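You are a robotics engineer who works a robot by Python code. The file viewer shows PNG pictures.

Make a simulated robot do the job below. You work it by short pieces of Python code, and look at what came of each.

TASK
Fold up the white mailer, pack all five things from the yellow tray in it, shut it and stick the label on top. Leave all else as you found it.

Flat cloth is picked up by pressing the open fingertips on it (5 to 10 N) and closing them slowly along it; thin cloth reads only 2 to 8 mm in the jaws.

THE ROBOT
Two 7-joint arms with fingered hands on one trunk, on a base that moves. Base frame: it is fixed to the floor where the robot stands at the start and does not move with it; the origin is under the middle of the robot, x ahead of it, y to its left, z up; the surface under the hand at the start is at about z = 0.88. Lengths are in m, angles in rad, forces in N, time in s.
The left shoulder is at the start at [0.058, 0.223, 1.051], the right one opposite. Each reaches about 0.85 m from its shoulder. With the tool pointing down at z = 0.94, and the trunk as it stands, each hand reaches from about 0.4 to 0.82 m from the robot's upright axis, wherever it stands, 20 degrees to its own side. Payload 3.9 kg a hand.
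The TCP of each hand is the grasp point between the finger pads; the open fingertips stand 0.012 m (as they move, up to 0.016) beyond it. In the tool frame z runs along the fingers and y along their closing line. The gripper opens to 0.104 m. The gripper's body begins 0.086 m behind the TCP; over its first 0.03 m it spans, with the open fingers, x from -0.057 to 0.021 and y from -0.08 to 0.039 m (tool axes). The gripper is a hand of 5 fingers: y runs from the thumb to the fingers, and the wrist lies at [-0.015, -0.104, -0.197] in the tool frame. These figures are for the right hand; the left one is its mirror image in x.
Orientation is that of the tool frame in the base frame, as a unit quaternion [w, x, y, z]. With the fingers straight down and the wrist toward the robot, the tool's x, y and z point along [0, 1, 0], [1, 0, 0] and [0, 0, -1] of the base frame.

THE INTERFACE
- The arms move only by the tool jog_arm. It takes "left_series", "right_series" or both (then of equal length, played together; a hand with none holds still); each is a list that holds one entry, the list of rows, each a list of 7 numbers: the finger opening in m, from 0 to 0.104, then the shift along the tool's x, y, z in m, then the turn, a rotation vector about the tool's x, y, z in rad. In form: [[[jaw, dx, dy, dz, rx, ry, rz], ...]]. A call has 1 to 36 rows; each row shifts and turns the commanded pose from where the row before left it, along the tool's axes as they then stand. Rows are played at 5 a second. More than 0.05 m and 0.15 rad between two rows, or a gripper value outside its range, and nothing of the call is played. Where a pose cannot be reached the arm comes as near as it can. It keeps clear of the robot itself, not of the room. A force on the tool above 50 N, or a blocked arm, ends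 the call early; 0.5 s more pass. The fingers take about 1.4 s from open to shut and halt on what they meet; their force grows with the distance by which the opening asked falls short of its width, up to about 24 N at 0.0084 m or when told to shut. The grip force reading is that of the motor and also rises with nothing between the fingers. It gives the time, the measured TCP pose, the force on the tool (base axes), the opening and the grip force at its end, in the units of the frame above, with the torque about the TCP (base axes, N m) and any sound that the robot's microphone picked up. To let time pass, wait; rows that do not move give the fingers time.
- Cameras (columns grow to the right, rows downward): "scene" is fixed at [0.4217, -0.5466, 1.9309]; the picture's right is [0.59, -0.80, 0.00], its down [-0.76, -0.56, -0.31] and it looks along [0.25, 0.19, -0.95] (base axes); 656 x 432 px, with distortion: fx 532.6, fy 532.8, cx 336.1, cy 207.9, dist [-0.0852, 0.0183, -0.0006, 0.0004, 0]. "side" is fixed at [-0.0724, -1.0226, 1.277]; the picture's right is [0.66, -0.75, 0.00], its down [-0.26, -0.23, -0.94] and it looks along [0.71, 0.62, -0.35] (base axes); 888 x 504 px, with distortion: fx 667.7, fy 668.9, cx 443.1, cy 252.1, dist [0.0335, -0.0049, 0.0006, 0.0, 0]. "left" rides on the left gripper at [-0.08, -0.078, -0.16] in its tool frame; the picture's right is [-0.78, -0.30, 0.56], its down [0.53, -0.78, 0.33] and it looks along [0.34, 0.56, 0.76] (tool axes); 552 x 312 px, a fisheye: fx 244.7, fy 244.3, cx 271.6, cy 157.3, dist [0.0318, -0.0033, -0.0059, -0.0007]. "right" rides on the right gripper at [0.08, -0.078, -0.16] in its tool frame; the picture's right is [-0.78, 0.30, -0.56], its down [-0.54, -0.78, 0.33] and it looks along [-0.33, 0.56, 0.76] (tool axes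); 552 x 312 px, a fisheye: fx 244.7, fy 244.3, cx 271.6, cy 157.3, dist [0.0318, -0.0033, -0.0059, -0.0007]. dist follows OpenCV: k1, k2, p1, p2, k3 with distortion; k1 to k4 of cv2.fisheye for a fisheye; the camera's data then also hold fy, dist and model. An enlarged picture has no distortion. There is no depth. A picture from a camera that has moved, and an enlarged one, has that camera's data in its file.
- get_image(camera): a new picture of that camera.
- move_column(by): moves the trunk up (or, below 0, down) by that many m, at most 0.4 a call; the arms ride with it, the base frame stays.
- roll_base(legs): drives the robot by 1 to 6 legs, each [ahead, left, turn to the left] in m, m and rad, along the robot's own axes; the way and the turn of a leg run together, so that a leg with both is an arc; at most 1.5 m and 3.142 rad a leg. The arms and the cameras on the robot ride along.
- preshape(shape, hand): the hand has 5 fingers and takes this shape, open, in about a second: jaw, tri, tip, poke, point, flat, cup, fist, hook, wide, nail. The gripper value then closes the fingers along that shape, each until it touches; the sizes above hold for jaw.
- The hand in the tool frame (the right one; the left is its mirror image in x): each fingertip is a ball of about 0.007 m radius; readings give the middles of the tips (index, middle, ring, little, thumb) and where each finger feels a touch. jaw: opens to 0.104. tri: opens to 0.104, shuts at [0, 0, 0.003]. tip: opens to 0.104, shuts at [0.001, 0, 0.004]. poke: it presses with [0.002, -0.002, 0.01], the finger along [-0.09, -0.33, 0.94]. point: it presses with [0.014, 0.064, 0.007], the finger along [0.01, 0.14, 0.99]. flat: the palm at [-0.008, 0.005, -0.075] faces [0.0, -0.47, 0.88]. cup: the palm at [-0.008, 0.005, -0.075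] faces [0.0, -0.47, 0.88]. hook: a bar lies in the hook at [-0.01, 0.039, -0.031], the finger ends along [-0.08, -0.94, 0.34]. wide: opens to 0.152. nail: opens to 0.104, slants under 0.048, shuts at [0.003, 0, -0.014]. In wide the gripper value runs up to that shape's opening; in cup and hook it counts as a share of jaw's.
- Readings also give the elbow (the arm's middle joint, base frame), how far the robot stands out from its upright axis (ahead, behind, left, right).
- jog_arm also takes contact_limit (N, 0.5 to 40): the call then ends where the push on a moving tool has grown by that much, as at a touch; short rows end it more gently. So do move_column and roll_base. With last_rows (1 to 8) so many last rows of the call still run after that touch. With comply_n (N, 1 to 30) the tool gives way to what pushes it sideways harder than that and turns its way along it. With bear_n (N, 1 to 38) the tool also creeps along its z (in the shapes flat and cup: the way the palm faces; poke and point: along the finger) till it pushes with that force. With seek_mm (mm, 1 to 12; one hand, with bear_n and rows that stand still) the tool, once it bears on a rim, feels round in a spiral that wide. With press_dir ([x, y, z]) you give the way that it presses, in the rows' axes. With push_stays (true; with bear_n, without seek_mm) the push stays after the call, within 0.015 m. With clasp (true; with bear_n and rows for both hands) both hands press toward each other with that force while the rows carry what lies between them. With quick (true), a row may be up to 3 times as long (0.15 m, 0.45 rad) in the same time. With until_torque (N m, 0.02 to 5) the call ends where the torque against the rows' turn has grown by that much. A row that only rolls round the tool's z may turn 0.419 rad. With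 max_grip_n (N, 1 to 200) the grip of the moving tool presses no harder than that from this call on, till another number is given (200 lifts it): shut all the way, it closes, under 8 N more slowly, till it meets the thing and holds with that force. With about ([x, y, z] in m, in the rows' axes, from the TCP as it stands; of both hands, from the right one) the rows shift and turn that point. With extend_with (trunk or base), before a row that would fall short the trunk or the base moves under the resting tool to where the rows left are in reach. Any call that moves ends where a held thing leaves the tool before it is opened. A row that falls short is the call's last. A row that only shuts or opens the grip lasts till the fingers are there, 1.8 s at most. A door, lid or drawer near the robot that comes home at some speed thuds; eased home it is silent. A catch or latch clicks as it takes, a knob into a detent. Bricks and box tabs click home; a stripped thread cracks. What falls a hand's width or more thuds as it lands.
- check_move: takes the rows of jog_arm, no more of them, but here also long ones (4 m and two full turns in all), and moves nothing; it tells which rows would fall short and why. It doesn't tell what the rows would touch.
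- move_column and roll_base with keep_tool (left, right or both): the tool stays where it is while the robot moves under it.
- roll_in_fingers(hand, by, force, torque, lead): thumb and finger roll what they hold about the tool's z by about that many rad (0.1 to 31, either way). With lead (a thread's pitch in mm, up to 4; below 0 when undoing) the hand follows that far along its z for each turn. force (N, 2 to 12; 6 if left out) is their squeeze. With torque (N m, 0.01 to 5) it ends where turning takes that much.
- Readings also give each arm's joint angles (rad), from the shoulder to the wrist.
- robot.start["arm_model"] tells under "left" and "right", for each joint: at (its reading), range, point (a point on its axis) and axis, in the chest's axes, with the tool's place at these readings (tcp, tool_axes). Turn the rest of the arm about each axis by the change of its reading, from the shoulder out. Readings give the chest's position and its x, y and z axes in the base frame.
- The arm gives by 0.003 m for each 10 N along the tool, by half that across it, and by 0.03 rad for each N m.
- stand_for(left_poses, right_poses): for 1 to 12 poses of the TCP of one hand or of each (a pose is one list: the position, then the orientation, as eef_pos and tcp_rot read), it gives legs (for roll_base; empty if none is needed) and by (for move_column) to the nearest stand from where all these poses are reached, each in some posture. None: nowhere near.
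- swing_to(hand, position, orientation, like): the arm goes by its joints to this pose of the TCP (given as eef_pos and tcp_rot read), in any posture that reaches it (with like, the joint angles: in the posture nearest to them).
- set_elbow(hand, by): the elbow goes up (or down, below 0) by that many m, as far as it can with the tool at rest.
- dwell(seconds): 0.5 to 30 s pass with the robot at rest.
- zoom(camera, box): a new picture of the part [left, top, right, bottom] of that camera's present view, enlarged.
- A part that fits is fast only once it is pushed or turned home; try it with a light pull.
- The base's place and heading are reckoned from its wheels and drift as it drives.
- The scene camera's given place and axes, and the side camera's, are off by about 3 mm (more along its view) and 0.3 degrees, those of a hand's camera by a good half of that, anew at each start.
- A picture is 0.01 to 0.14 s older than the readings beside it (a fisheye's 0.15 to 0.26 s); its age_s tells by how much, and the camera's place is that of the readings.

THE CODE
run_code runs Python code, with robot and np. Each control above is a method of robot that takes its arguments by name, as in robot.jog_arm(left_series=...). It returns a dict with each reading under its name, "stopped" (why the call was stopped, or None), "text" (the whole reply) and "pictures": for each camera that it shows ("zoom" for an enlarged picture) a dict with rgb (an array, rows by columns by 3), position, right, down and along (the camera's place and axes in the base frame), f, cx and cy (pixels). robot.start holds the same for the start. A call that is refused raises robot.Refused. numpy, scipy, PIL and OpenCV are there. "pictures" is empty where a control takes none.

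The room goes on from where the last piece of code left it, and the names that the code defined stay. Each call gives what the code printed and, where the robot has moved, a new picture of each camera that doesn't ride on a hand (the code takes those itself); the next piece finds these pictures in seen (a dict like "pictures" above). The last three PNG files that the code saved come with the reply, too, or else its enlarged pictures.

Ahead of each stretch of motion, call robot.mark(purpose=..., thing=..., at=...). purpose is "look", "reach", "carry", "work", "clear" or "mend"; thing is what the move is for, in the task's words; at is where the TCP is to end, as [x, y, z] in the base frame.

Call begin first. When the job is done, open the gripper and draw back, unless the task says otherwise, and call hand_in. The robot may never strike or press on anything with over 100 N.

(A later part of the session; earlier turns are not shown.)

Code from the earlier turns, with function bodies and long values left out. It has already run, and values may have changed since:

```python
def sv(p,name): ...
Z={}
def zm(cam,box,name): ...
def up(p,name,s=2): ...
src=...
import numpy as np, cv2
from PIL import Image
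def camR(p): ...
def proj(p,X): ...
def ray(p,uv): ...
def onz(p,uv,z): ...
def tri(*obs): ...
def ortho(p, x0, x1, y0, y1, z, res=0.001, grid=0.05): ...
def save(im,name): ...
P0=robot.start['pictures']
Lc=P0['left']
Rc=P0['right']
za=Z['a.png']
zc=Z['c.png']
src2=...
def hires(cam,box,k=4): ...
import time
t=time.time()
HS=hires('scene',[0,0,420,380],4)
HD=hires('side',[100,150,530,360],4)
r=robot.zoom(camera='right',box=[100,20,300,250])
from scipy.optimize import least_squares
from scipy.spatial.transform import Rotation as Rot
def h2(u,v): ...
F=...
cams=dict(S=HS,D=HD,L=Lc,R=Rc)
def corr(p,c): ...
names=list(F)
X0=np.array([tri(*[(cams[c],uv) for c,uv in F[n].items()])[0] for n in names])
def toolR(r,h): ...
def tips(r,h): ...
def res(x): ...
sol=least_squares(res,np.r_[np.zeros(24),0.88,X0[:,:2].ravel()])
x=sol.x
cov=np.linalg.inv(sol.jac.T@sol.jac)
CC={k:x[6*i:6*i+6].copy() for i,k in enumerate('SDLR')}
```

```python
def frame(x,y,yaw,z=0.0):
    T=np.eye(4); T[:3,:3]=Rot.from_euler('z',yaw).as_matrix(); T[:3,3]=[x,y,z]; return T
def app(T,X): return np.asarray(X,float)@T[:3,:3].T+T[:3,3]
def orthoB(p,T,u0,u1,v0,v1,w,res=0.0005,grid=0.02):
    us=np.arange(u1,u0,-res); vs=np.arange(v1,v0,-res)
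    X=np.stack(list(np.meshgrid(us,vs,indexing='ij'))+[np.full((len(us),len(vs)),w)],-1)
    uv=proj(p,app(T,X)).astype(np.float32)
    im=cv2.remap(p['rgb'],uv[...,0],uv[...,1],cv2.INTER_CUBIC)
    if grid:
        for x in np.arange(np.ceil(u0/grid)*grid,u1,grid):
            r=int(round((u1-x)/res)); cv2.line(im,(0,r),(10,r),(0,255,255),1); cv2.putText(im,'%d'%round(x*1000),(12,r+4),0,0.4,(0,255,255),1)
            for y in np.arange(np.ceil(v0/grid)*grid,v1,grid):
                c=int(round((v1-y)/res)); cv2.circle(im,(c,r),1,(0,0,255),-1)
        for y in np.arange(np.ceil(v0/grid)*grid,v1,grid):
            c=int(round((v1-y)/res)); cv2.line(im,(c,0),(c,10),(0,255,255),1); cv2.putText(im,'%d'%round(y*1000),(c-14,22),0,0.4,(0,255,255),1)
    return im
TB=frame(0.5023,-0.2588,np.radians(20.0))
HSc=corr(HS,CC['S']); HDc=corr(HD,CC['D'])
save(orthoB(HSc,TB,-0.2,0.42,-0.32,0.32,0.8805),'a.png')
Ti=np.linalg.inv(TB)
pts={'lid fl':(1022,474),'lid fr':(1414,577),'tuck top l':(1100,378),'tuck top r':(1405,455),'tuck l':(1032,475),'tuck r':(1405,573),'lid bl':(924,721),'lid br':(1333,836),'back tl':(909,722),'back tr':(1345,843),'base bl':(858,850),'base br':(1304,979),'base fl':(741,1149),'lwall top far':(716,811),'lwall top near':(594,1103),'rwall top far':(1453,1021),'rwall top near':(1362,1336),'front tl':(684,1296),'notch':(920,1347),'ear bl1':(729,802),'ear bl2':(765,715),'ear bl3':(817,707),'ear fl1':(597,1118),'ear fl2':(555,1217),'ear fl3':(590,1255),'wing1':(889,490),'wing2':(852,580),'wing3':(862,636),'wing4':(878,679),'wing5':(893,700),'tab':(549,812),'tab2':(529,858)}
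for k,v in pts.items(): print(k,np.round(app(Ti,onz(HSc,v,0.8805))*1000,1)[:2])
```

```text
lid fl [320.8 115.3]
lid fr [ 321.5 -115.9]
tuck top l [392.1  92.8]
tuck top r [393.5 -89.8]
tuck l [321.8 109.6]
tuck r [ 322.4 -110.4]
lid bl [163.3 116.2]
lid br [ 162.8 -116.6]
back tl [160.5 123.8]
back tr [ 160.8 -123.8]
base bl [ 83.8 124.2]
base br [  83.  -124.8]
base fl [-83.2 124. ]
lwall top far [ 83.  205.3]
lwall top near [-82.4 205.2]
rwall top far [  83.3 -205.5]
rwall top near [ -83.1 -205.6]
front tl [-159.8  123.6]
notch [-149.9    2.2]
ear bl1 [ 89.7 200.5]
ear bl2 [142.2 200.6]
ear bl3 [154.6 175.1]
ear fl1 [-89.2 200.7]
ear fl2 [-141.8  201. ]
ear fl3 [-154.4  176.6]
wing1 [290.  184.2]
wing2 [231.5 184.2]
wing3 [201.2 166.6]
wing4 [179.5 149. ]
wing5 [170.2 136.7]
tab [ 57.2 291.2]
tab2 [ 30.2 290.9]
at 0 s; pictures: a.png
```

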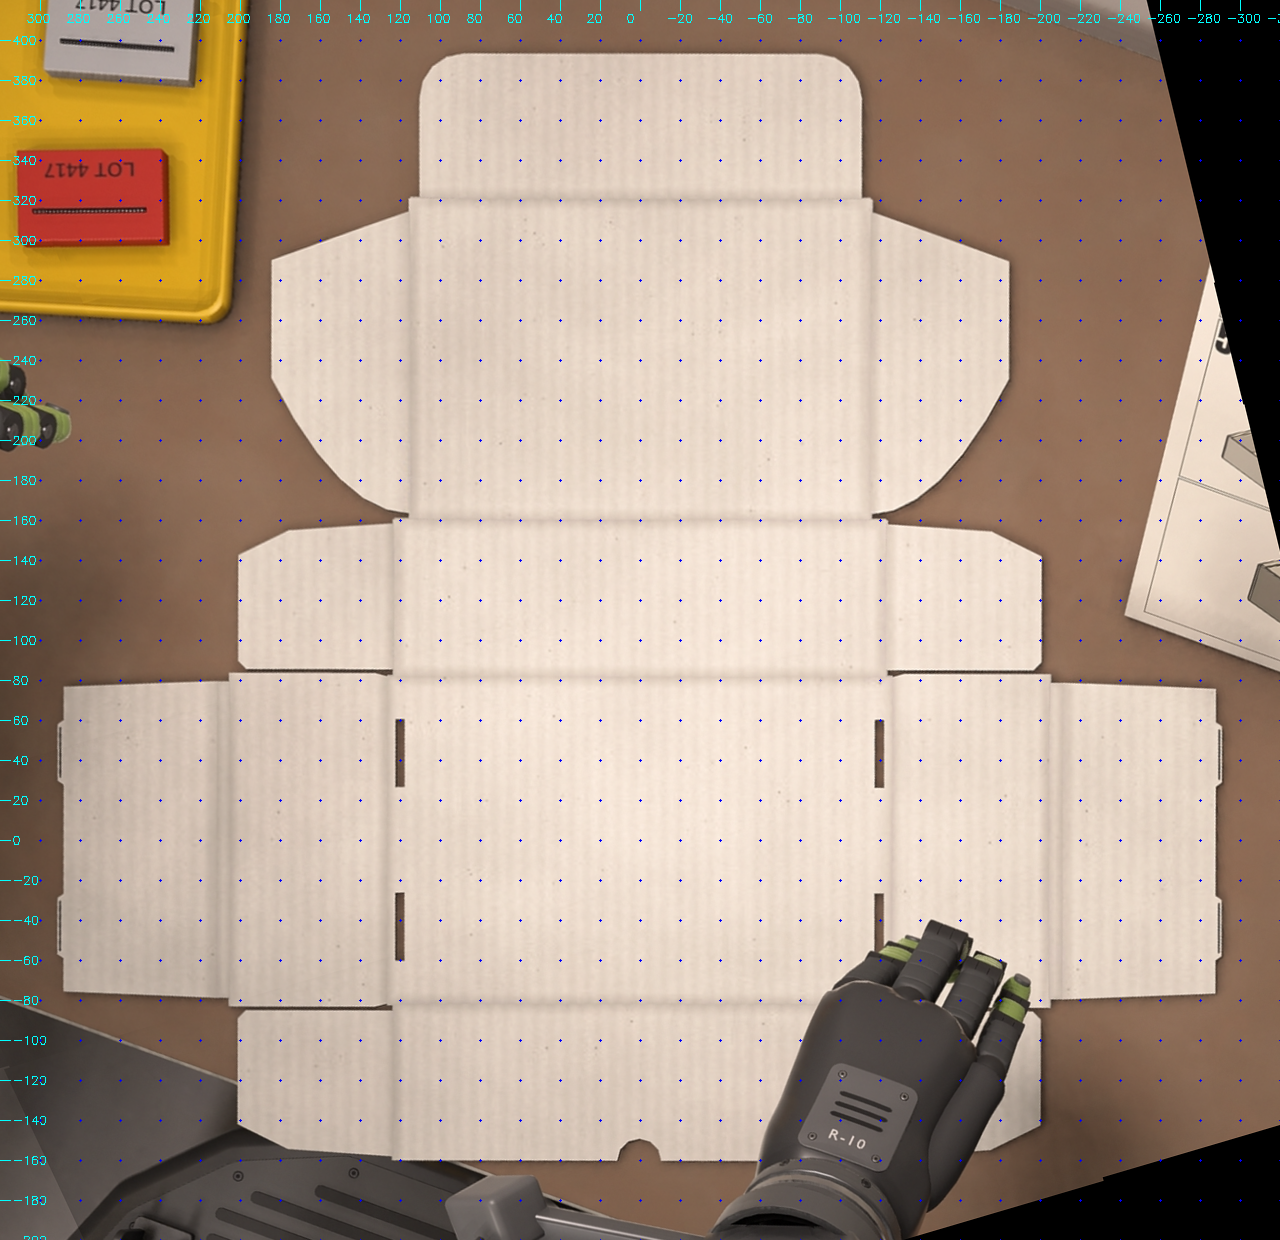

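```python
zm('side',[230,0,480,250],'a.png')
zm('side',[280,160,420,240],'b.png')
zm('side',[0,280,520,504],'c.png')
for uv in [(560,1222),(400,1250),(280,1330),(760,1325)]:
    print([np.round(onz(HSc,uv,z),3) for z in (0.2,0.3)])
print(np.round(onz(HSc,(25,738),0.877),3),np.round(onz(HSc,(570,1176),0.877),3),np.round(onz(HSc,(390,5),0.877),3),np.round(onz(HSc,(5,360),0.877),3))
```

```text
a.png (505, 888, 3) {'position': array([-0.0724, -1.0226,  1.277 ]), 'right': array([ 0.6587, -0.7524,  0.    ]), 'down': array([-0.2626, -0.2299, -0.9371]), 'along': array([ 0.7051,  0.6173, -0.349 ]), 'f': 1355.6, 'cx': 622.1, 'cy': 508.8, 'age_s': 0.08}
b.png (505, 888, 3) {'position': array([-0.0724, -1.0226,  1.277 ]), 'right': array([ 0.6587, -0.7524,  0.    ]), 'down': array([-0.2626, -0.2299, -0.9371]), 'along': array([ 0.7051,  0.6173, -0.349 ]), 'f': 4221.7, 'cx': 1031.6, 'cy': 580.9, 'age_s': 0.08}
c.png (505, 888, 3) {'position': array([-0.0724, -1.0226,  1.277 ]), 'right': array([ 0.6587, -0.7524,  0.    ]), 'down': array([-0.2626, -0.2299, -0.9371]), 'along': array([ 0.7051,  0.6173, -0.349 ]), 'f': 1153.4, 'cx': 755.1, 'cy': 68.0, 'age_s': 0.08}
[array([0.221, 0.151, 0.2  ]), array([0.232, 0.111, 0.3  ])]
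[array([0.125, 0.242, 0.2  ]), array([0.143, 0.197, 0.3  ])]
[array([0.021, 0.275, 0.2  ]), array([0.044, 0.228, 0.3  ])]
[array([ 0.257, -0.038,  0.2  ]), array([ 0.266, -0.068,  0.3  ])]
[0.318 0.297 0.877] [ 0.32  -0.109  0.877] [0.785 0.484 0.877] [0.472 0.485 0.877]
at 0 s; pictures: a.png, b.png, c.png
```

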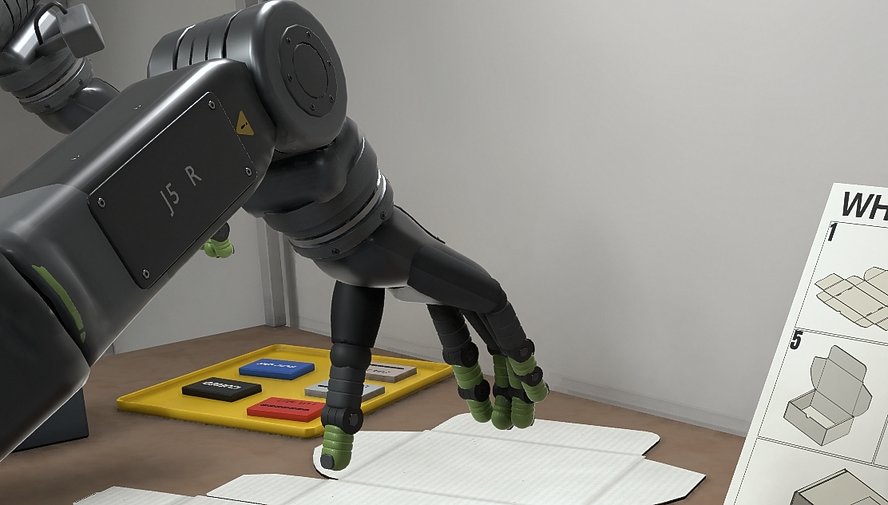

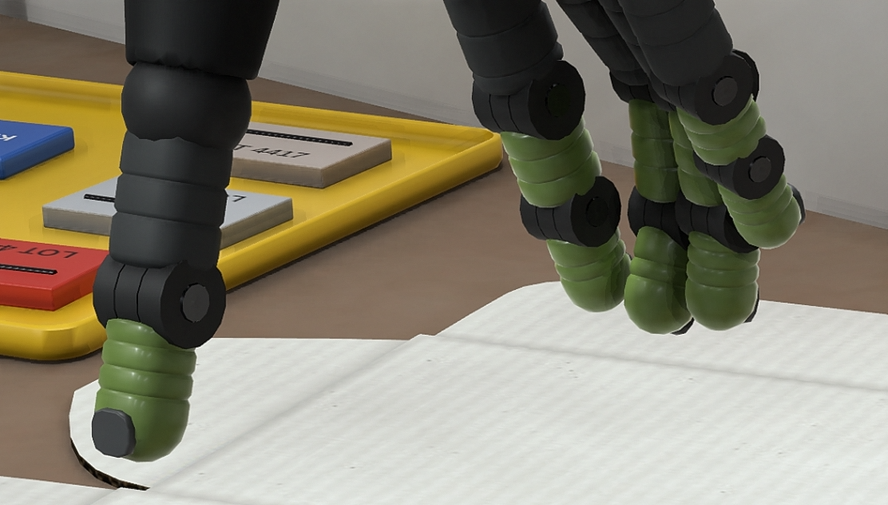

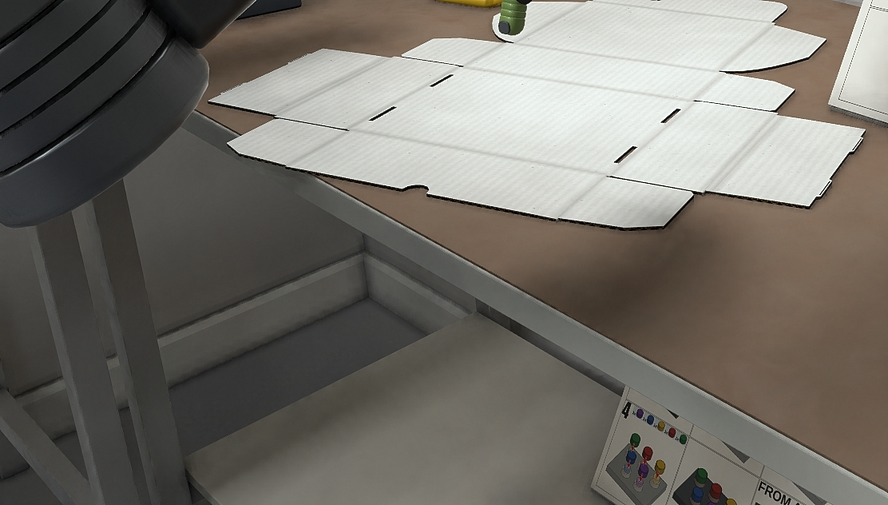

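```python
AM=robot.start['arm_model']
def rv(a,t):
    a=np.asarray(a,float); a=a/np.linalg.norm(a); K=np.array([[0,-a[2],a[1]],[a[2],0,-a[0]],[-a[1],a[0],0]]); return np.eye(3)+np.sin(t)*K+(1-np.cos(t))*K@K
def fk_chest(h,q):
    m=AM[h]; R=np.eye(3); p=np.zeros(3); pts=[]; axs=[]
    for i in range(7):
        a=np.array(m['axis'][i]); c=np.array(m['point'][i])
        pts.append(R@c+p); axs.append(R@a)
        Ri=rv(a,q[i]-m['at'][i]); p=R@(c-Ri@c)+p; R=R@Ri
    return R@np.array(m['tcp'])+p, R@np.array(m['tool_axes']).T, np.array(pts), np.array(axs)
def chestT(r):
    T=np.eye(4); T[:3,:3]=np.array(r['chest axes']).T; T[:3,3]=r['chest position']; return T
def ik(h,Tc,p,R,q0,it=80):
    Rc_=Tc[:3,:3]; pc=Rc_.T@(np.array(p)-Tc[:3,3]); Rt=Rc_.T@R; q=np.array(q0,float); rg=np.array(AM[h]['range']); lo=rg[:,0]+0.03; hi=rg[:,1]-0.03; mid=rg.mean(1)
    for k in range(it):
        P,Q,pts,axs=fk_chest(h,q)
        e=np.r_[pc-P,0.3*Rot.from_matrix(Rt@Q.T).as_rotvec()]
        if np.linalg.norm(e)<2e-4: break
        J=np.vstack([np.cross(axs,P-pts).T,0.3*axs.T])
        w=np.ones(7)
        for _ in range(3):
            Jw=J*w; dq=w*(Jw.T@np.linalg.solve(Jw@Jw.T+2e-4*np.eye(6),e))
            bad=((q<=lo+1e-6)&(dq<0))|((q>=hi-1e-6)&(dq>0))
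            if not bad.any(): break
            w[bad]=0
        s=min(1,0.3/(np.abs(dq).max()+1e-9)); q=np.clip(q+s*dq,lo,hi)
    return q,float(np.linalg.norm(e))
r0=robot.start; Tc0=chestT(r0)
for h in ['left','right']:
    P,Q,pts,axs=fk_chest(h,r0[h+'_joint angles']); print(app(Tc0,P),np.round(app(Tc0,pts),3), np.linalg.norm(pts[3]-pts[1]),np.linalg.norm(pts[5]-pts[3]))
zc2=Z['c.png']
o,d=ray(zc2,(187,455)); print([np.round(o+d*(y-o[1])/d[1],3) for y in (0.35,0.4,0.45)])
o,d=ray(zc2,(475,313)); print([np.round(o+d*(y-o[1])/d[1],3) for y in (0.35,0.4,0.45)])
def quat(R): q=Rot.from_matrix(R).as_quat(); return [float(q[3]),float(q[0]),float(q[1]),float(q[2])]
Rd=np.array([[0,1,0],[1,0,0],[0,0,-1.]]).T
def Rz(a): return rv([0,0,1],np.radians(a))
def pose(p,R): return [float(v) for v in p]+quat(R)
print(robot.stand_for(left_poses=[pose([0.865,0.155,0.89],Rz(15)@Rd),pose([0.795,0.25,0.89],Rz(20)@Rd),pose([0.5,-0.26,0.9],Rz(20)@Rd)]))
```

```text
[ 0.50104932 -0.02642807  1.08863811] [[ 0.057  0.153  1.051]
 [ 0.057  0.223  1.051]
 [ 0.151  0.238  1.076]
 [ 0.371  0.255  1.143]
 [ 0.392  0.172  1.192]
 [ 0.396 -0.011  1.286]
 [ 0.43  -0.011  1.242]] 0.3282298278813959 0.3030549126748006
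[ 0.42192975 -0.42989511  1.04192501] [[ 0.057 -0.154  1.051]
 [ 0.057 -0.223  1.051]
 [ 0.051 -0.32   1.071]
 [ 0.054 -0.543  1.126]
 [ 0.142 -0.524  1.167]
 [ 0.318 -0.444  1.239]
 [ 0.351 -0.444  1.195]] 0.32826690387764673 0.30309066140638224
[array([0.368, 0.35 , 0.277]), array([0.385, 0.4  , 0.241]), array([0.401, 0.45 , 0.204])]
[array([0.822, 0.35 , 0.276]), array([0.854, 0.4  , 0.239]), array([0.887, 0.45 , 0.203])]
{'stopped': None, 'text': 'legs: [[0.075, 0.0, 0.0], [0.0, 0.0, -0.524]]\nby: -0.1', 'legs': [[0.075, 0.0, 0.0], [0.0, 0.0, -0.524]], 'by': -0.1, 'pictures': {}}
at 0 s; pictures: scene, side
```

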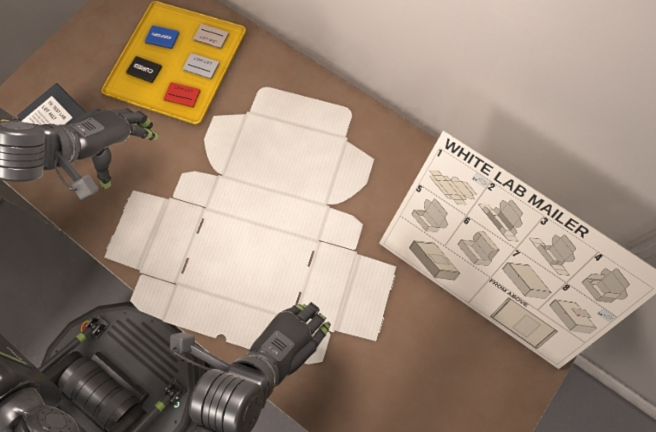

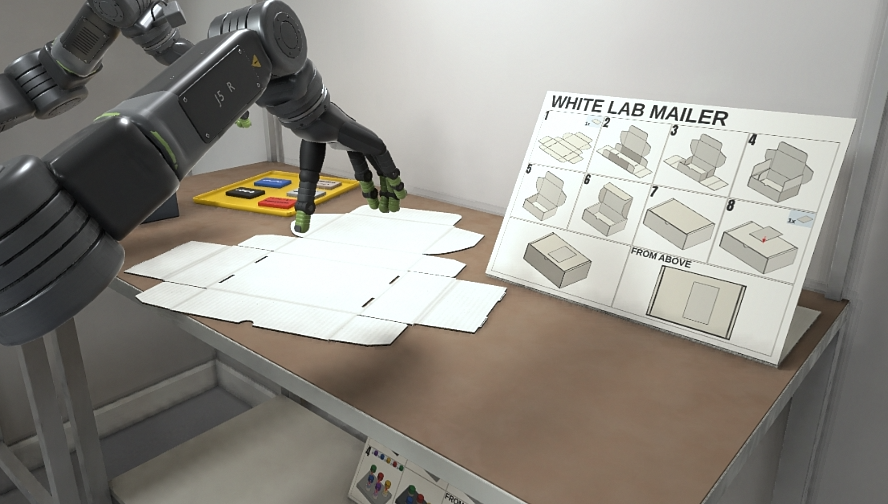

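```python
def chest_at(x,y,hd):
    b=r0['robot x, y, heading']; return frame(x,y,np.radians(hd))@np.linalg.inv(frame(b[0],b[1],b[2]))@Tc0
def B(u,v,z,T=None):
    T=TB if T is None else T
    return app(T,[u/1000,v/1000,z])
keys=[('right','front',(-145,-60,0.885),0),('right','front30',(-145,-60,0.885),30),('right','wingroot',(285,-145,0.885),15),('right','over',(-30,-140,1.06),45),('right','side',(0,-270,0.885),90),('right','side70',(-30,-270,0.885),70),('right','roll',(0,-100,1.03),90),('right','pinch',(0,-122,0.92),90),('right','hold',(0,-50,0.89),70),
('left','hold',(0,50,0.89),-60),('left','hold2',(-55,50,0.89),-20),('left','side',(0,270,0.885),-90),('left','roll',(0,100,1.03),-90),('left','pinch',(0,122,0.92),-90)]
rng=np.random.default_rng(0)
for st in [(0,-0.44,20),(0.03,-0.43,20),(0.0,-0.34,12),(0.0,-0.25,0)]:
    Tc=chest_at(*st); print(st)
    for h,n,p,yw in keys:
        q,e=ik(h,Tc,B(*p),Rz(20+yw)@Rd,r0[h+'_joint angles'],200)
        print('  ',h,n,round(e,3),np.round(q,2),np.round(app(Tc,fk_chest(h,q)[2][3]),2))
```

```text
(0, -0.44, 20)
   right front 0.017 [-1.12  2.54  1.44  2.41  1.11 -1.54  1.83] [ 0.44 -0.7   1.13]
   right front30 0.0 [-0.72  2.54  0.99  2.4   1.12 -0.87  1.46] [ 0.4  -0.72  1.22]
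   right wingroot 0.124 [-1.12  2.54  1.14  1.23  1.58 -0.61  0.47] [ 0.45 -0.7   1.12]
   right over 0.0 [-0.41  2.44  0.86  1.76  2.29 -0.86 -0.03] [ 0.34 -0.77  1.26]
   right side 0.0 [-0.89  2.3   0.83  1.37  2.64 -1.16 -1.45] [ 0.41 -0.78  1.15]
   right side70 0.0 [-0.72  2.14  0.71  1.68  2.47 -0.87 -1.02] [ 0.37 -0.83  1.16]
   right roll 0.001 [-1.06  2.54  1.57  1.34  2.27 -1.37 -0.8 ] [ 0.44 -0.7   1.15]
   right pinch 0.0 [-0.93  2.51  1.03  1.47  2.55 -1.01 -1.1 ] [ 0.43 -0.71  1.17]
   right hold 0.001 [-1.12  2.54  1.29  1.64  1.99 -0.81 -0.32] [ 0.45 -0.7   1.12]
   left hold 0.0 [ 1.49  0.58 -1.12  1.72  1.39 -1.26  0.02] [0.19 0.04 0.99]
   left hold2 0.0 [ 1.55  0.58 -1.23  2.1   0.97 -1.55  1.06] [0.19 0.04 1.  ]
   left side 0.0 [ 1.4   0.88 -0.92  1.38  1.87 -1.61 -1.07] [0.1  0.09 0.99]
   left roll 0.0 [ 1.7   0.48 -0.88  1.34  1.8  -1.71 -0.62] [0.21 0.02 1.05]
   left pinch 0.0 [ 1.5   0.62 -0.97  1.48  1.77 -1.53 -0.73] [0.18 0.05 1.  ]
(0.03, -0.43, 20)
   right front 0.023 [-1.12  2.54  1.47  2.48  1.15 -1.57  1.89] [ 0.47 -0.69  1.13]
   right front30 0.004 [-0.73  2.54  1.05  2.48  1.12 -0.94  1.54] [ 0.43 -0.71  1.22]
   right wingroot 0.1 [-1.12  2.54  1.15  1.27  1.55 -0.65  0.5 ] [ 0.48 -0.69  1.12]
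   right over 0.0 [-0.33  2.4   0.84  1.87  2.27 -0.85  0.03] [ 0.36 -0.77  1.27]
   right side 0.0 [-0.8   2.23  0.76  1.53  2.62 -1.1  -1.41] [ 0.42 -0.79  1.16]
   right side70 0.0 [-0.6   2.08  0.62  1.81  2.42 -0.84 -0.97] [ 0.38 -0.84  1.16]
   right roll 0.0 [-0.72  2.54  1.08  1.49  2.63 -1.15 -0.95] [ 0.43 -0.71  1.22]
   right pinch 0.0 [-0.87  2.45  0.99  1.63  2.54 -0.95 -1.04] [ 0.45 -0.72  1.18]
   right hold 0.0 [-0.96  2.54  1.08  1.78  2.08 -0.66 -0.29] [ 0.46 -0.69  1.16]
   left hold 0.0 [ 1.47  0.63 -1.11  1.85  1.37 -1.27  0.11] [0.2  0.06 0.99]
   left hold2 0.0 [ 1.55  0.6  -1.23  2.21  0.97 -1.6   1.14] [0.22 0.05 1.  ]
   left side 0.0 [ 1.35  0.96 -0.89  1.53  1.9  -1.58 -1.01] [0.1  0.11 0.99]
   left roll 0.0 [ 1.66  0.54 -0.86  1.5   1.82 -1.7  -0.52] [0.23 0.04 1.04]
   left pinch 0.0 [ 1.46  0.68 -0.95  1.63  1.78 -1.51 -0.65] [0.19 0.07 0.99]
(0.0, -0.34, 12)
   right front 0.009 [-0.68  2.54  0.99  2.48  1.16 -1.11  1.82] [ 0.35 -0.67  1.23]
   right front30 0.0 [-0.46  2.47  0.66  2.47  1.11 -0.55  1.3 ] [ 0.31 -0.7   1.26]
   right wingroot 0.124 [-1.12  2.54  1.14  1.25  1.68 -0.58  0.29] [ 0.41 -0.66  1.12]
   right over 0.0 [-0.42  2.36  0.87  1.73  2.38 -0.94 -0.28] [ 0.29 -0.73  1.25]
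   right side 0.0 [-0.95  2.36  0.83  1.19  2.69 -1.33 -1.64] [ 0.37 -0.72  1.15]
   right side70 0.0 [-0.78  2.17  0.73  1.52  2.57 -1.03 -1.27] [ 0.32 -0.77  1.15]
   right roll 0.0 [-0.87  2.54  1.24  1.32  2.56 -1.35 -1.09] [ 0.38 -0.66  1.19]
   right pinch 0.0 [-0.92  2.49  1.    1.44  2.62 -1.12 -1.28] [ 0.38 -0.68  1.17]
   right hold 0.0 [-0.94  2.53  1.03  1.67  2.34 -0.73 -0.68] [ 0.39 -0.66  1.17]
   left hold 0.0 [ 1.5   0.57 -1.15  1.88  1.24 -1.29  0.34] [0.25 0.11 0.99]
   left hold2 0.0 [ 1.6   0.45 -1.3   2.15  0.93 -1.71  1.35] [0.28 0.07 1.01]
   left side 0.0 [ 1.3   1.05 -0.88  1.77  1.87 -1.44 -0.76] [0.12 0.2  0.99]
   left roll 0.0 [ 1.67  0.53 -0.88  1.59  1.75 -1.62 -0.32] [0.27 0.1  1.04]
   left pinch 0.0 [ 1.46  0.68 -0.98  1.75  1.69 -1.43 -0.42] [0.23 0.13 0.99]
(0.0, -0.25, 0)
   right front 0.0 [-0.47  2.54  0.7   2.48  1.06 -0.76  1.67] [ 0.24 -0.65  1.26]
   right front30 0.0 [-0.43  2.44  0.56  2.37  1.43 -0.37  0.74] [ 0.22 -0.68  1.25]
   right wingroot 0.17 [-1.12  2.54  1.17  1.34  1.73 -0.51  0.15] [ 0.33 -0.65  1.12]
   right over 0.0 [-0.57  2.44  0.97  1.55  2.5  -1.03 -0.57] [ 0.24 -0.67  1.24]
   right side 0.013 [-1.12  2.54  1.02  0.89  2.63 -1.53 -1.79] [ 0.33 -0.65  1.12]
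   right side70 0.0 [-0.98  2.38  0.89  1.19  2.66 -1.23 -1.49] [ 0.29 -0.69  1.14]
   right roll 0.039 [-0.95  2.54  1.33  1.27  2.53 -1.42 -1.21] [ 0.31 -0.64  1.17]
   right pinch 0.012 [-1.12  2.54  1.3   1.3   2.45 -1.33 -1.35] [ 0.33 -0.64  1.12]
   right hold 0.008 [-1.12  2.54  1.27  1.58  2.27 -0.93 -0.83] [ 0.33 -0.64  1.12]
   left hold 0.0 [ 1.5   0.61 -1.17  2.01  1.12 -1.37  0.64] [0.34 0.14 0.99]
   left hold2 0.0 [ 1.63  0.39 -1.33  2.17  0.93 -1.87  1.6 ] [0.37 0.08 1.02]
   left side 0.0 [ 1.2   1.29 -0.84  2.09  1.84 -1.24 -0.49] [0.16 0.28 1.01]
   left roll 0.0 [ 1.65  0.62 -0.86  1.79  1.68 -1.58 -0.04] [0.34 0.15 1.04]
   left pinch 0.0 [ 1.44  0.79 -0.97  1.96  1.59 -1.36 -0.12] [0.3  0.19 0.99]
at 0 s; pictures: none, as the robot has not moved
```

```python
qn=np.array([1.5,0.6,-1.1,1.7,1.4,-1.3,0.])
print(fk_chest('left',qn)[0],fk_chest('right',qn)[0])
keys+= [('right','wingnear',(215,-160,0.885),55),('right','wingroot0',(285,-145,0.885),25),('right','earout',(115,-185,0.885),90)]
for st in [(0,-0.44,20),(0.04,-0.43,20),(0.03,-0.38,15)]:
    Tc=chest_at(*st); print(st)
    for h,n,p,yw in keys:
        if h=='left': continue
        q,e=ik(h,Tc,B(*p),Rz(20+yw)@Rd,qn,200)
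        print('  ',h,n,round(e,3),np.round(q,2),np.round(app(Tc,fk_chest(h,q)[2][3]),2))
ps=[pose(B(*p),Rz(20+yw)@Rd) for h,n,p,yw in keys if h=='right' and n not in('front','wingroot')]
pl=[pose(B(*p),Rz(20+yw)@Rd) for h,n,p,yw in keys if h=='left']
print(robot.stand_for(left_poses=pl,right_poses=ps)['text'])
```

```text
[ 0.53819449  0.06979125 -0.0727617 ] [ 0.53818287 -0.06602672 -0.07252734]
(0, -0.44, 20)
   right front 0.0 [ 1.54  0.48 -1.26  2.39  0.94 -1.98  1.64] [ 0.46 -0.66  1.  ]
   right front30 0.0 [ 1.48  0.68 -1.17  2.4   1.02 -1.58  1.06] [ 0.44 -0.72  0.99]
   right wingroot 0.035 [ 1.76 -0.03 -1.49  0.06  1.62 -0.96 -0.21] [ 0.43 -0.49  1.06]
   right over 0.0 [ 1.78  0.73 -0.94  1.76  1.57 -1.59  0.25] [ 0.44 -0.74  1.07]
   right side 0.0 [ 1.43  0.88 -0.96  1.37  1.89 -1.6  -1.08] [ 0.42 -0.78  0.99]
   right side70 0.0 [ 1.34  1.07 -0.94  1.68  1.82 -1.36 -0.68] [ 0.38 -0.84  1.  ]
   right roll 0.0 [ 1.74  0.51 -0.97  1.33  1.86 -1.66 -0.64] [ 0.46 -0.67  1.06]
   right pinch 0.0 [ 1.52  0.63 -1.01  1.47  1.8  -1.51 -0.74] [ 0.45 -0.71  1.  ]
   right hold 0.0 [ 1.48  0.56 -1.09  1.64  1.51 -1.29 -0.23] [ 0.45 -0.68  0.99]
   right wingnear 0.01 [ 1.79  0.03 -1.07  0.06  1.63 -1.27 -1.11] [ 0.44 -0.51  1.08]
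   right wingroot0 0.043 [ 1.76 -0.   -1.39  0.06  1.65 -0.99 -0.45] [ 0.43 -0.5   1.06]
   right earout 0.0 [ 1.63  0.39 -1.05  0.66  1.76 -1.62 -1.29] [ 0.46 -0.63  1.03]
(0.04, -0.43, 20)
   right front 0.002 [ 1.67  0.44 -1.37  2.48  1.05 -1.98  1.87] [ 0.5  -0.63  1.03]
   right front30 0.01 [ 1.34  0.56 -1.02  2.48  0.99 -1.8   1.09] [ 0.48 -0.68  0.95]
   right wingroot 0.0 [ 1.7   0.13 -1.13  0.45  1.14 -1.07  0.02] [ 0.49 -0.53  1.05]
   right over 0.0 [ 1.78  0.78 -0.92  1.91  1.61 -1.6   0.36] [ 0.48 -0.74  1.07]
   right side 0.0 [ 1.37  0.99 -0.94  1.57  1.93 -1.55 -1.  ] [ 0.44 -0.81  0.99]
   right side70 0.0 [ 1.29  1.18 -0.92  1.86  1.84 -1.31 -0.61] [ 0.4  -0.85  1.  ]
   right roll 0.0 [ 1.71  0.58 -0.95  1.53  1.89 -1.63 -0.52] [ 0.5  -0.68  1.06]
   right pinch 0.0 [ 1.49  0.71 -1.    1.67  1.81 -1.47 -0.63] [ 0.48 -0.72  1.  ]
   right hold 0.0 [ 1.46  0.61 -1.09  1.82  1.48 -1.29 -0.1 ] [ 0.49 -0.69  0.98]
   right wingnear 0.0 [ 1.62  0.36 -1.06  0.74  1.53 -1.28 -0.67] [ 0.5  -0.61  1.02]
   right wingroot0 0.0 [ 1.74  0.04 -1.07  0.2   1.29 -1.06 -0.35] [ 0.48 -0.51  1.06]
   right earout 0.0 [ 1.55  0.55 -1.03  1.03  1.78 -1.57 -1.1 ] [ 0.49 -0.67  1.01]
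(0.03, -0.38, 15)
   right front 0.015 [ 1.55  0.51 -1.24  2.48  1.02 -1.98  1.64] [ 0.46 -0.65  1.  ]
   right front30 0.013 [ 1.27  0.65 -0.92  2.48  1.06 -1.73  0.92] [ 0.43 -0.7   0.94]
   right wingroot 0.002 [ 1.76 -0.03 -1.09  0.13  1.24 -1.02 -0.25] [ 0.45 -0.47  1.07]
   right over 0.0 [ 1.77  0.79 -0.9   1.86  1.66 -1.59  0.22] [ 0.43 -0.73  1.07]
   right side 0.0 [ 1.41  0.92 -0.95  1.44  1.93 -1.63 -1.13] [ 0.41 -0.77  0.99]
   right side70 0.0 [ 1.32  1.12 -0.92  1.73  1.88 -1.39 -0.75] [ 0.36 -0.82  1.  ]
   right roll 0.0 [ 1.72  0.57 -0.95  1.48  1.92 -1.68 -0.62] [ 0.46 -0.66  1.06]
   right pinch 0.0 [ 1.5   0.69 -1.    1.6   1.85 -1.53 -0.75] [ 0.45 -0.7   1.  ]
   right hold 0.0 [ 1.46  0.62 -1.08  1.79  1.55 -1.3  -0.22] [ 0.45 -0.68  0.98]
   right wingnear 0.0 [ 1.66  0.26 -1.05  0.54  1.57 -1.31 -0.85] [ 0.47 -0.56  1.04]
   right wingroot0 0.011 [ 1.79 -0.07 -1.15  0.06  1.48 -1.03 -0.57] [ 0.45 -0.46  1.08]
   right earout 0.0 [ 1.58  0.47 -1.04  0.89  1.79 -1.63 -1.23] [ 0.47 -0.63  1.01]
legs: [[0.075, -0.15, 0.0], [0.0, 0.0, 0.524]]
by: 0.2
at 0 s; pictures: scene, side
```

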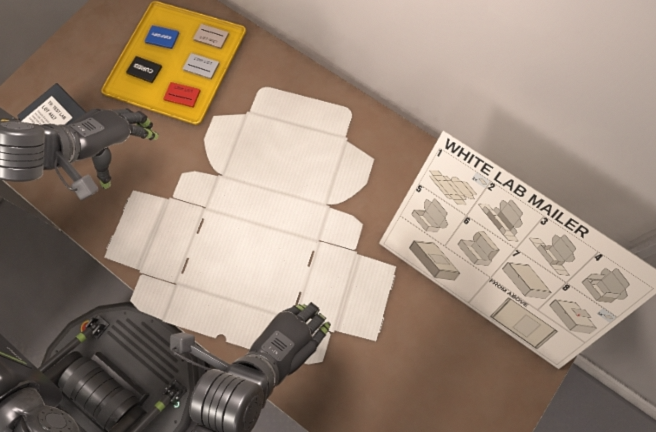

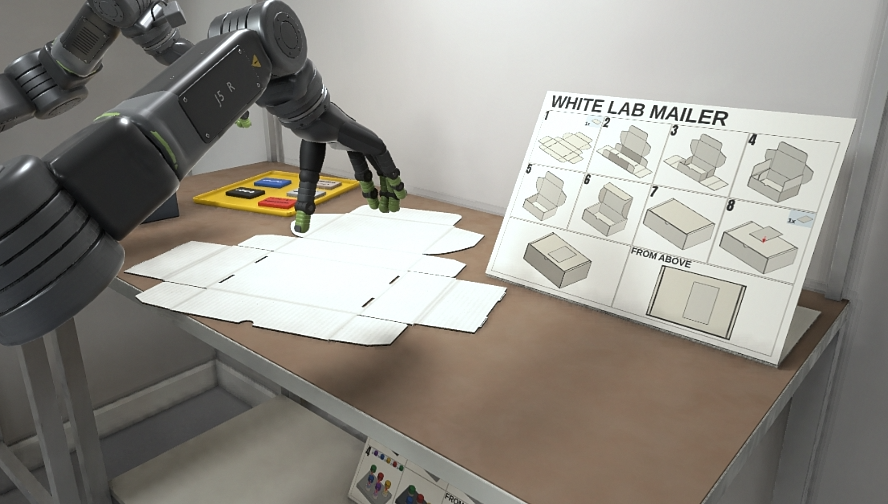

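```python
ST={'r':robot.start}; CMD={}
def upd(r,reset=()):
    ST['r']=r
    for h in reset: CMD[h]=[np.array(r[h+'_eef_pos']),toolR(r,h),CMD[h][2] if h in CMD else 0.104]
    return r
upd(robot.start,['left','right'])
def show(r=None,hs=('left','right')):
    r=r or ST['r']; Ti=np.linalg.inv(TB)
    print('t',r['clock'],'stopped',r['stopped'])
    for l in r['text'].split('\n'):
        if not any(l.startswith(s) for s in ['left_','right_','clock','trunk travel','robot x','stands out','chest']): print('  |',l)
    for h in hs:
        p=app(Ti,r[h+'_eef_pos']); f=Ti[:3,:3]@np.array(r[h+'_contact_force'])
        print(h,'uvz',np.round(p*1000,1),'F',np.round(f,1),'w',r[h+'_gripper_width'],'gf',r[h+'_gripper_force'],r[h+'_shape'],'q',np.round(r[h+'_joint angles'],2),'cmd-meas',np.round(Ti[:3,:3]@(CMD[h][0]-r[h+'_eef_pos'])*1000,1),round(np.degrees(Rot.from_matrix(CMD[h][1]@toolR(r,h).T).magnitude()),1))
        tp=np.round(app(Ti,tips(r,h))*1000,1); print('    idx',tp[0],'mid',tp[1],'thumb',tp[4],{k:v for k,v in r.items() if k.startswith(h) and 'touch' in k})
robot.mark(purpose='reach',thing='white mailer',at=[0.55,-0.68,1.04])
r=robot.roll_base(legs=[[-0.060,-0.418,0.346]]); upd(r,['left','right']); print(r['text'])
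```

```text
clock: 3.2
left_eef_pos: [0.4972, -0.2937, 1.0864]
left_tcp_rot: [-0.002, 0.58, 0.814, 0.0]
left_contact_force: [-0.3, 0.4, -0.3]
left_wrist_torque: [0.02, -0.01, 0.01]
left_gripper_width: 0.1036
left_gripper_force: 0.2
left_shape: jaw
left_fingertips: [[-0.0063, 0.0586, 0.0023], [0.0108, 0.0584, 0.0047], [0.0279, 0.0601, -0.0001], [0.0436, 0.0578, -0.019], [0.0003, -0.0587, 0.002]]
left_joint angles: [1.997, 0.152, -1.124, 1.569, 1.162, -1.927, 1.255]
left_elbow: [0.2805, -0.0668, 1.1439]
right_eef_pos: [0.5543, -0.6983, 1.0385]
right_tcp_rot: [-0.002, 0.58, 0.814, 0.0]
right_contact_force: [-0.6, -0.6, 0.8]
right_wrist_torque: [0.03, 0.0, -0.03]
right_gripper_width: 0.1036
right_gripper_force: 0.0
right_shape: jaw
right_fingertips: [[0.0052, 0.0582, 0.0019], [-0.0115, 0.0591, 0.0035], [-0.0281, 0.0591, 0.0], [-0.043, 0.0569, -0.0188], [-0.0003, -0.0595, 0.0019]]
right_joint angles: [0.468, 1.784, 0.175, 1.937, 1.698, -1.335, 0.407]
right_elbow: [0.2433, -0.9247, 1.1263]
trunk travel left (down, up): [-0.175, 0.216]
robot x, y, heading: [0.0131, -0.4314, 0.333]
stands out: [0.579, 0.424, 0.32, 0.616]
chest position: [0.0317, -0.4264, 1.0558]
chest axes: [[0.9313, 0.3233, -0.1678], [-0.3275, 0.9449, 0.0027], [0.1594, 0.0524, 0.9858]]
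at 3 s; pictures: scene, side
```

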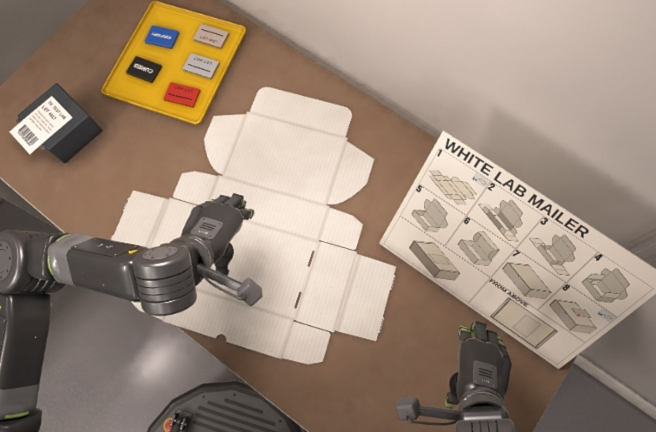

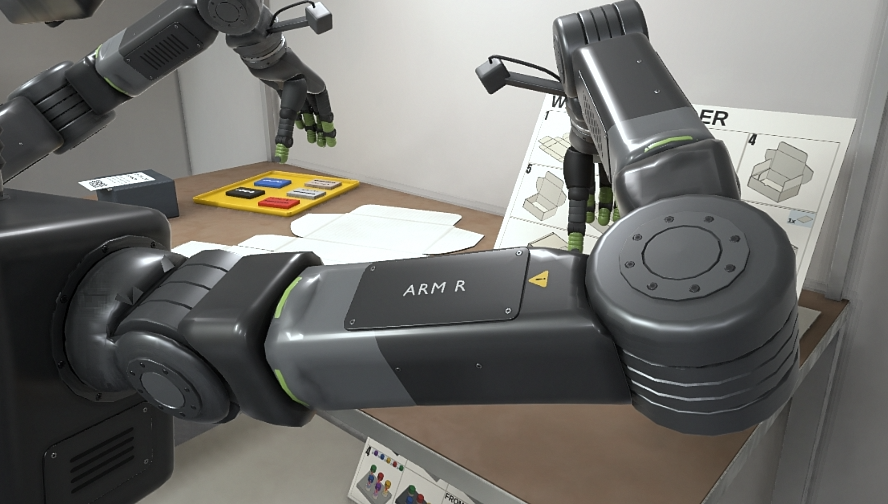

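```python
def hinge(pt,ax,deg):
    T=np.eye(4); R=rv(ax,np.radians(deg)); T[:3,:3]=R; pt=np.array(pt,float); T[:3,3]=pt-R@pt; return T
ZT=0.8805   # top face of the flat blank
def box_model(a=None):
    # returns dict name -> (T, polygon) in mm, w=0 on the inner (top) face
    a=dict(a or {}); g=lambda k:a.get(k,0.); w=-1.5
    M={}; I=np.eye(4)
    M['base']=(I,[(-81.5,-126),(81.5,-126),(81.5,126),(-81.5,126)])
    Tf=hinge((-81.5,0,w),(0,1,0),g('f')); Tb=hinge((81.5,0,w),(0,-1,0),g('b'))
    M['f']=(Tf,[(-81.5,-123.7),(-160,-123.7),(-160,-11),(-152,-7),(-149.5,0),(-152,7),(-160,11),(-160,123.7),(-81.5,123.7)])
    M['b']=(Tb,[(81.5,-123.7),(160,-123.7),(160,123.7),(81.5,123.7)])
    Tl=Tb@hinge((160,0,w),(0,-1,0),g('lid')); M['lid']=(Tl,[(160,-115.6),(321,-115.6),(321,115.6),(160,115.6)])
    M['tuck']=(Tl@hinge((320,0,w),(0,-1,0),g('tuck')),[(321,-110),(373,-110),(387,-104),(393,-90),(393,90),(387,104),(373,110),(321,110)])
    for s,n in ((1,'l'),(-1,'r')):
        for d,m,T in ((-1,'f',Tf),(1,'b',Tb)):
            M['e'+m+n]=(T@hinge((0,s*122.5,w),(s,0,0),g('e'+m+n)),[(d*u,s*v) for u,v in [(85.5,123),(85.5,197),(89.5,200.7),(142,200.7),(154.5,176),(158,123)]])
        M['w'+n]=(Tl@hinge((0,s*114.5,w),(s,0,0),g('w'+n)),[(u,s*v) for u,v in [(163,115),(165,127),(170.2,136.7),(179.5,149),(201.2,166.6),(231.5,184.2),(290,184.2),(314,115)]])
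        To=hinge((0,s*126,w),(s,0,0),g('o'+n)); M['o'+n]=(To,[(u,s*v) for u,v in [(-83,126),(-83,205),(83,205),(83,126)]])
        Tr=To@hinge((0,s*204.5,w),(s,0,0),g('r'+n)); Tn=Tr@hinge((0,s*211,w),(s,0,0),g('i'+n))
        M['i'+n]=(Tn,[(u,s*v) for u,v in [(-79,211),(-75.8,288),(-59,288),(-57,291),(-30,291),(-28,288),(28,288),(30,291),(57,291),(59,288),(75.8,288),(79,211)]])
        for d in (1,-1): M['slot%s%d'%(n,d)]=(I,[(d*27,s*117.3),(d*60,s*117.3),(d*60,s*121.8),(d*27,s*121.8)])
    return M
def m2w(X,T=None):
    T=TB if T is None else T
    return app(T,np.asarray(X,float)/1000+[0,0,ZT])
def overlay(p,a=None,T=None,s=1,col=(255,0,0),only=None,crop=None):
    im=cv2.resize(p['rgb'],None,fx=s,fy=s,interpolation=cv2.INTER_CUBIC) if s!=1 else p['rgb'].copy()
    for k,(H,poly) in box_model(a).items():
        if only and k not in only: continue
        P=np.c_[np.array(poly+[poly[0]],float),np.zeros(len(poly)+1)]
        P=np.concatenate([np.linspace(P[i],P[i+1],8) for i in range(len(P)-1)])
        W=m2w(app(H,P),T)
        if ((W-p['position'])@np.array(p['along'])).min()<0.01 and p.get('model')!='fisheye': continue
        uv=(proj(p,W)+.5)*s-.5
        if np.abs(uv).max()>2e4: continue
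        cv2.polylines(im,[np.round(uv*16).astype(np.int32)],False,col,1,cv2.LINE_AA,4)
    if crop: im=im[int(crop[1]*s):int(crop[3]*s),int(crop[0]*s):int(crop[2]*s)]
    return im
HC={h:np.r_[toolR(r0,h).T@CC[k][:3],toolR(r0,h).T@CC[k][3:]] for h,k in (('left','L'),('right','R'))}
def fixcam(cam,p,r=None):
    r=r or ST['r']
    if cam in HC:
        R=toolR(r,cam); return corr(p,np.r_[R@HC[cam][:3],R@HC[cam][3:]])
    q=corr(p,CC['S' if cam=='scene' else 'D'])
    q['position']=app(TD,q['position'])
    for k in ['right','down','along']: q[k]=TD[:3,:3]@q[k]
    return q
TD=np.eye(4)
def pic(cam): return fixcam(cam,robot.get_image(camera=cam)['pictures'][cam])
def zpic(cam,box): return fixcam(cam,robot.zoom(camera=cam,box=[int(v) for v in box])['pictures']['zoom'])
pl=pic('left'); pr=pic('right')
save(overlay(pl,s=3),'a.png'); save(overlay(pr,s=3),'b.png')
ps=zpic('scene',[150,170,290,320]); im=overlay(ps,s=2)
for t in proj(ps,tips(ST['r'],'left')): cv2.circle(im,(int(t[0]*2),int(t[1]*2)),4,(0,255,255),1)
save(im,'c.png')
```

```text
at 3 s; pictures: a.png, b.png, c.png
```

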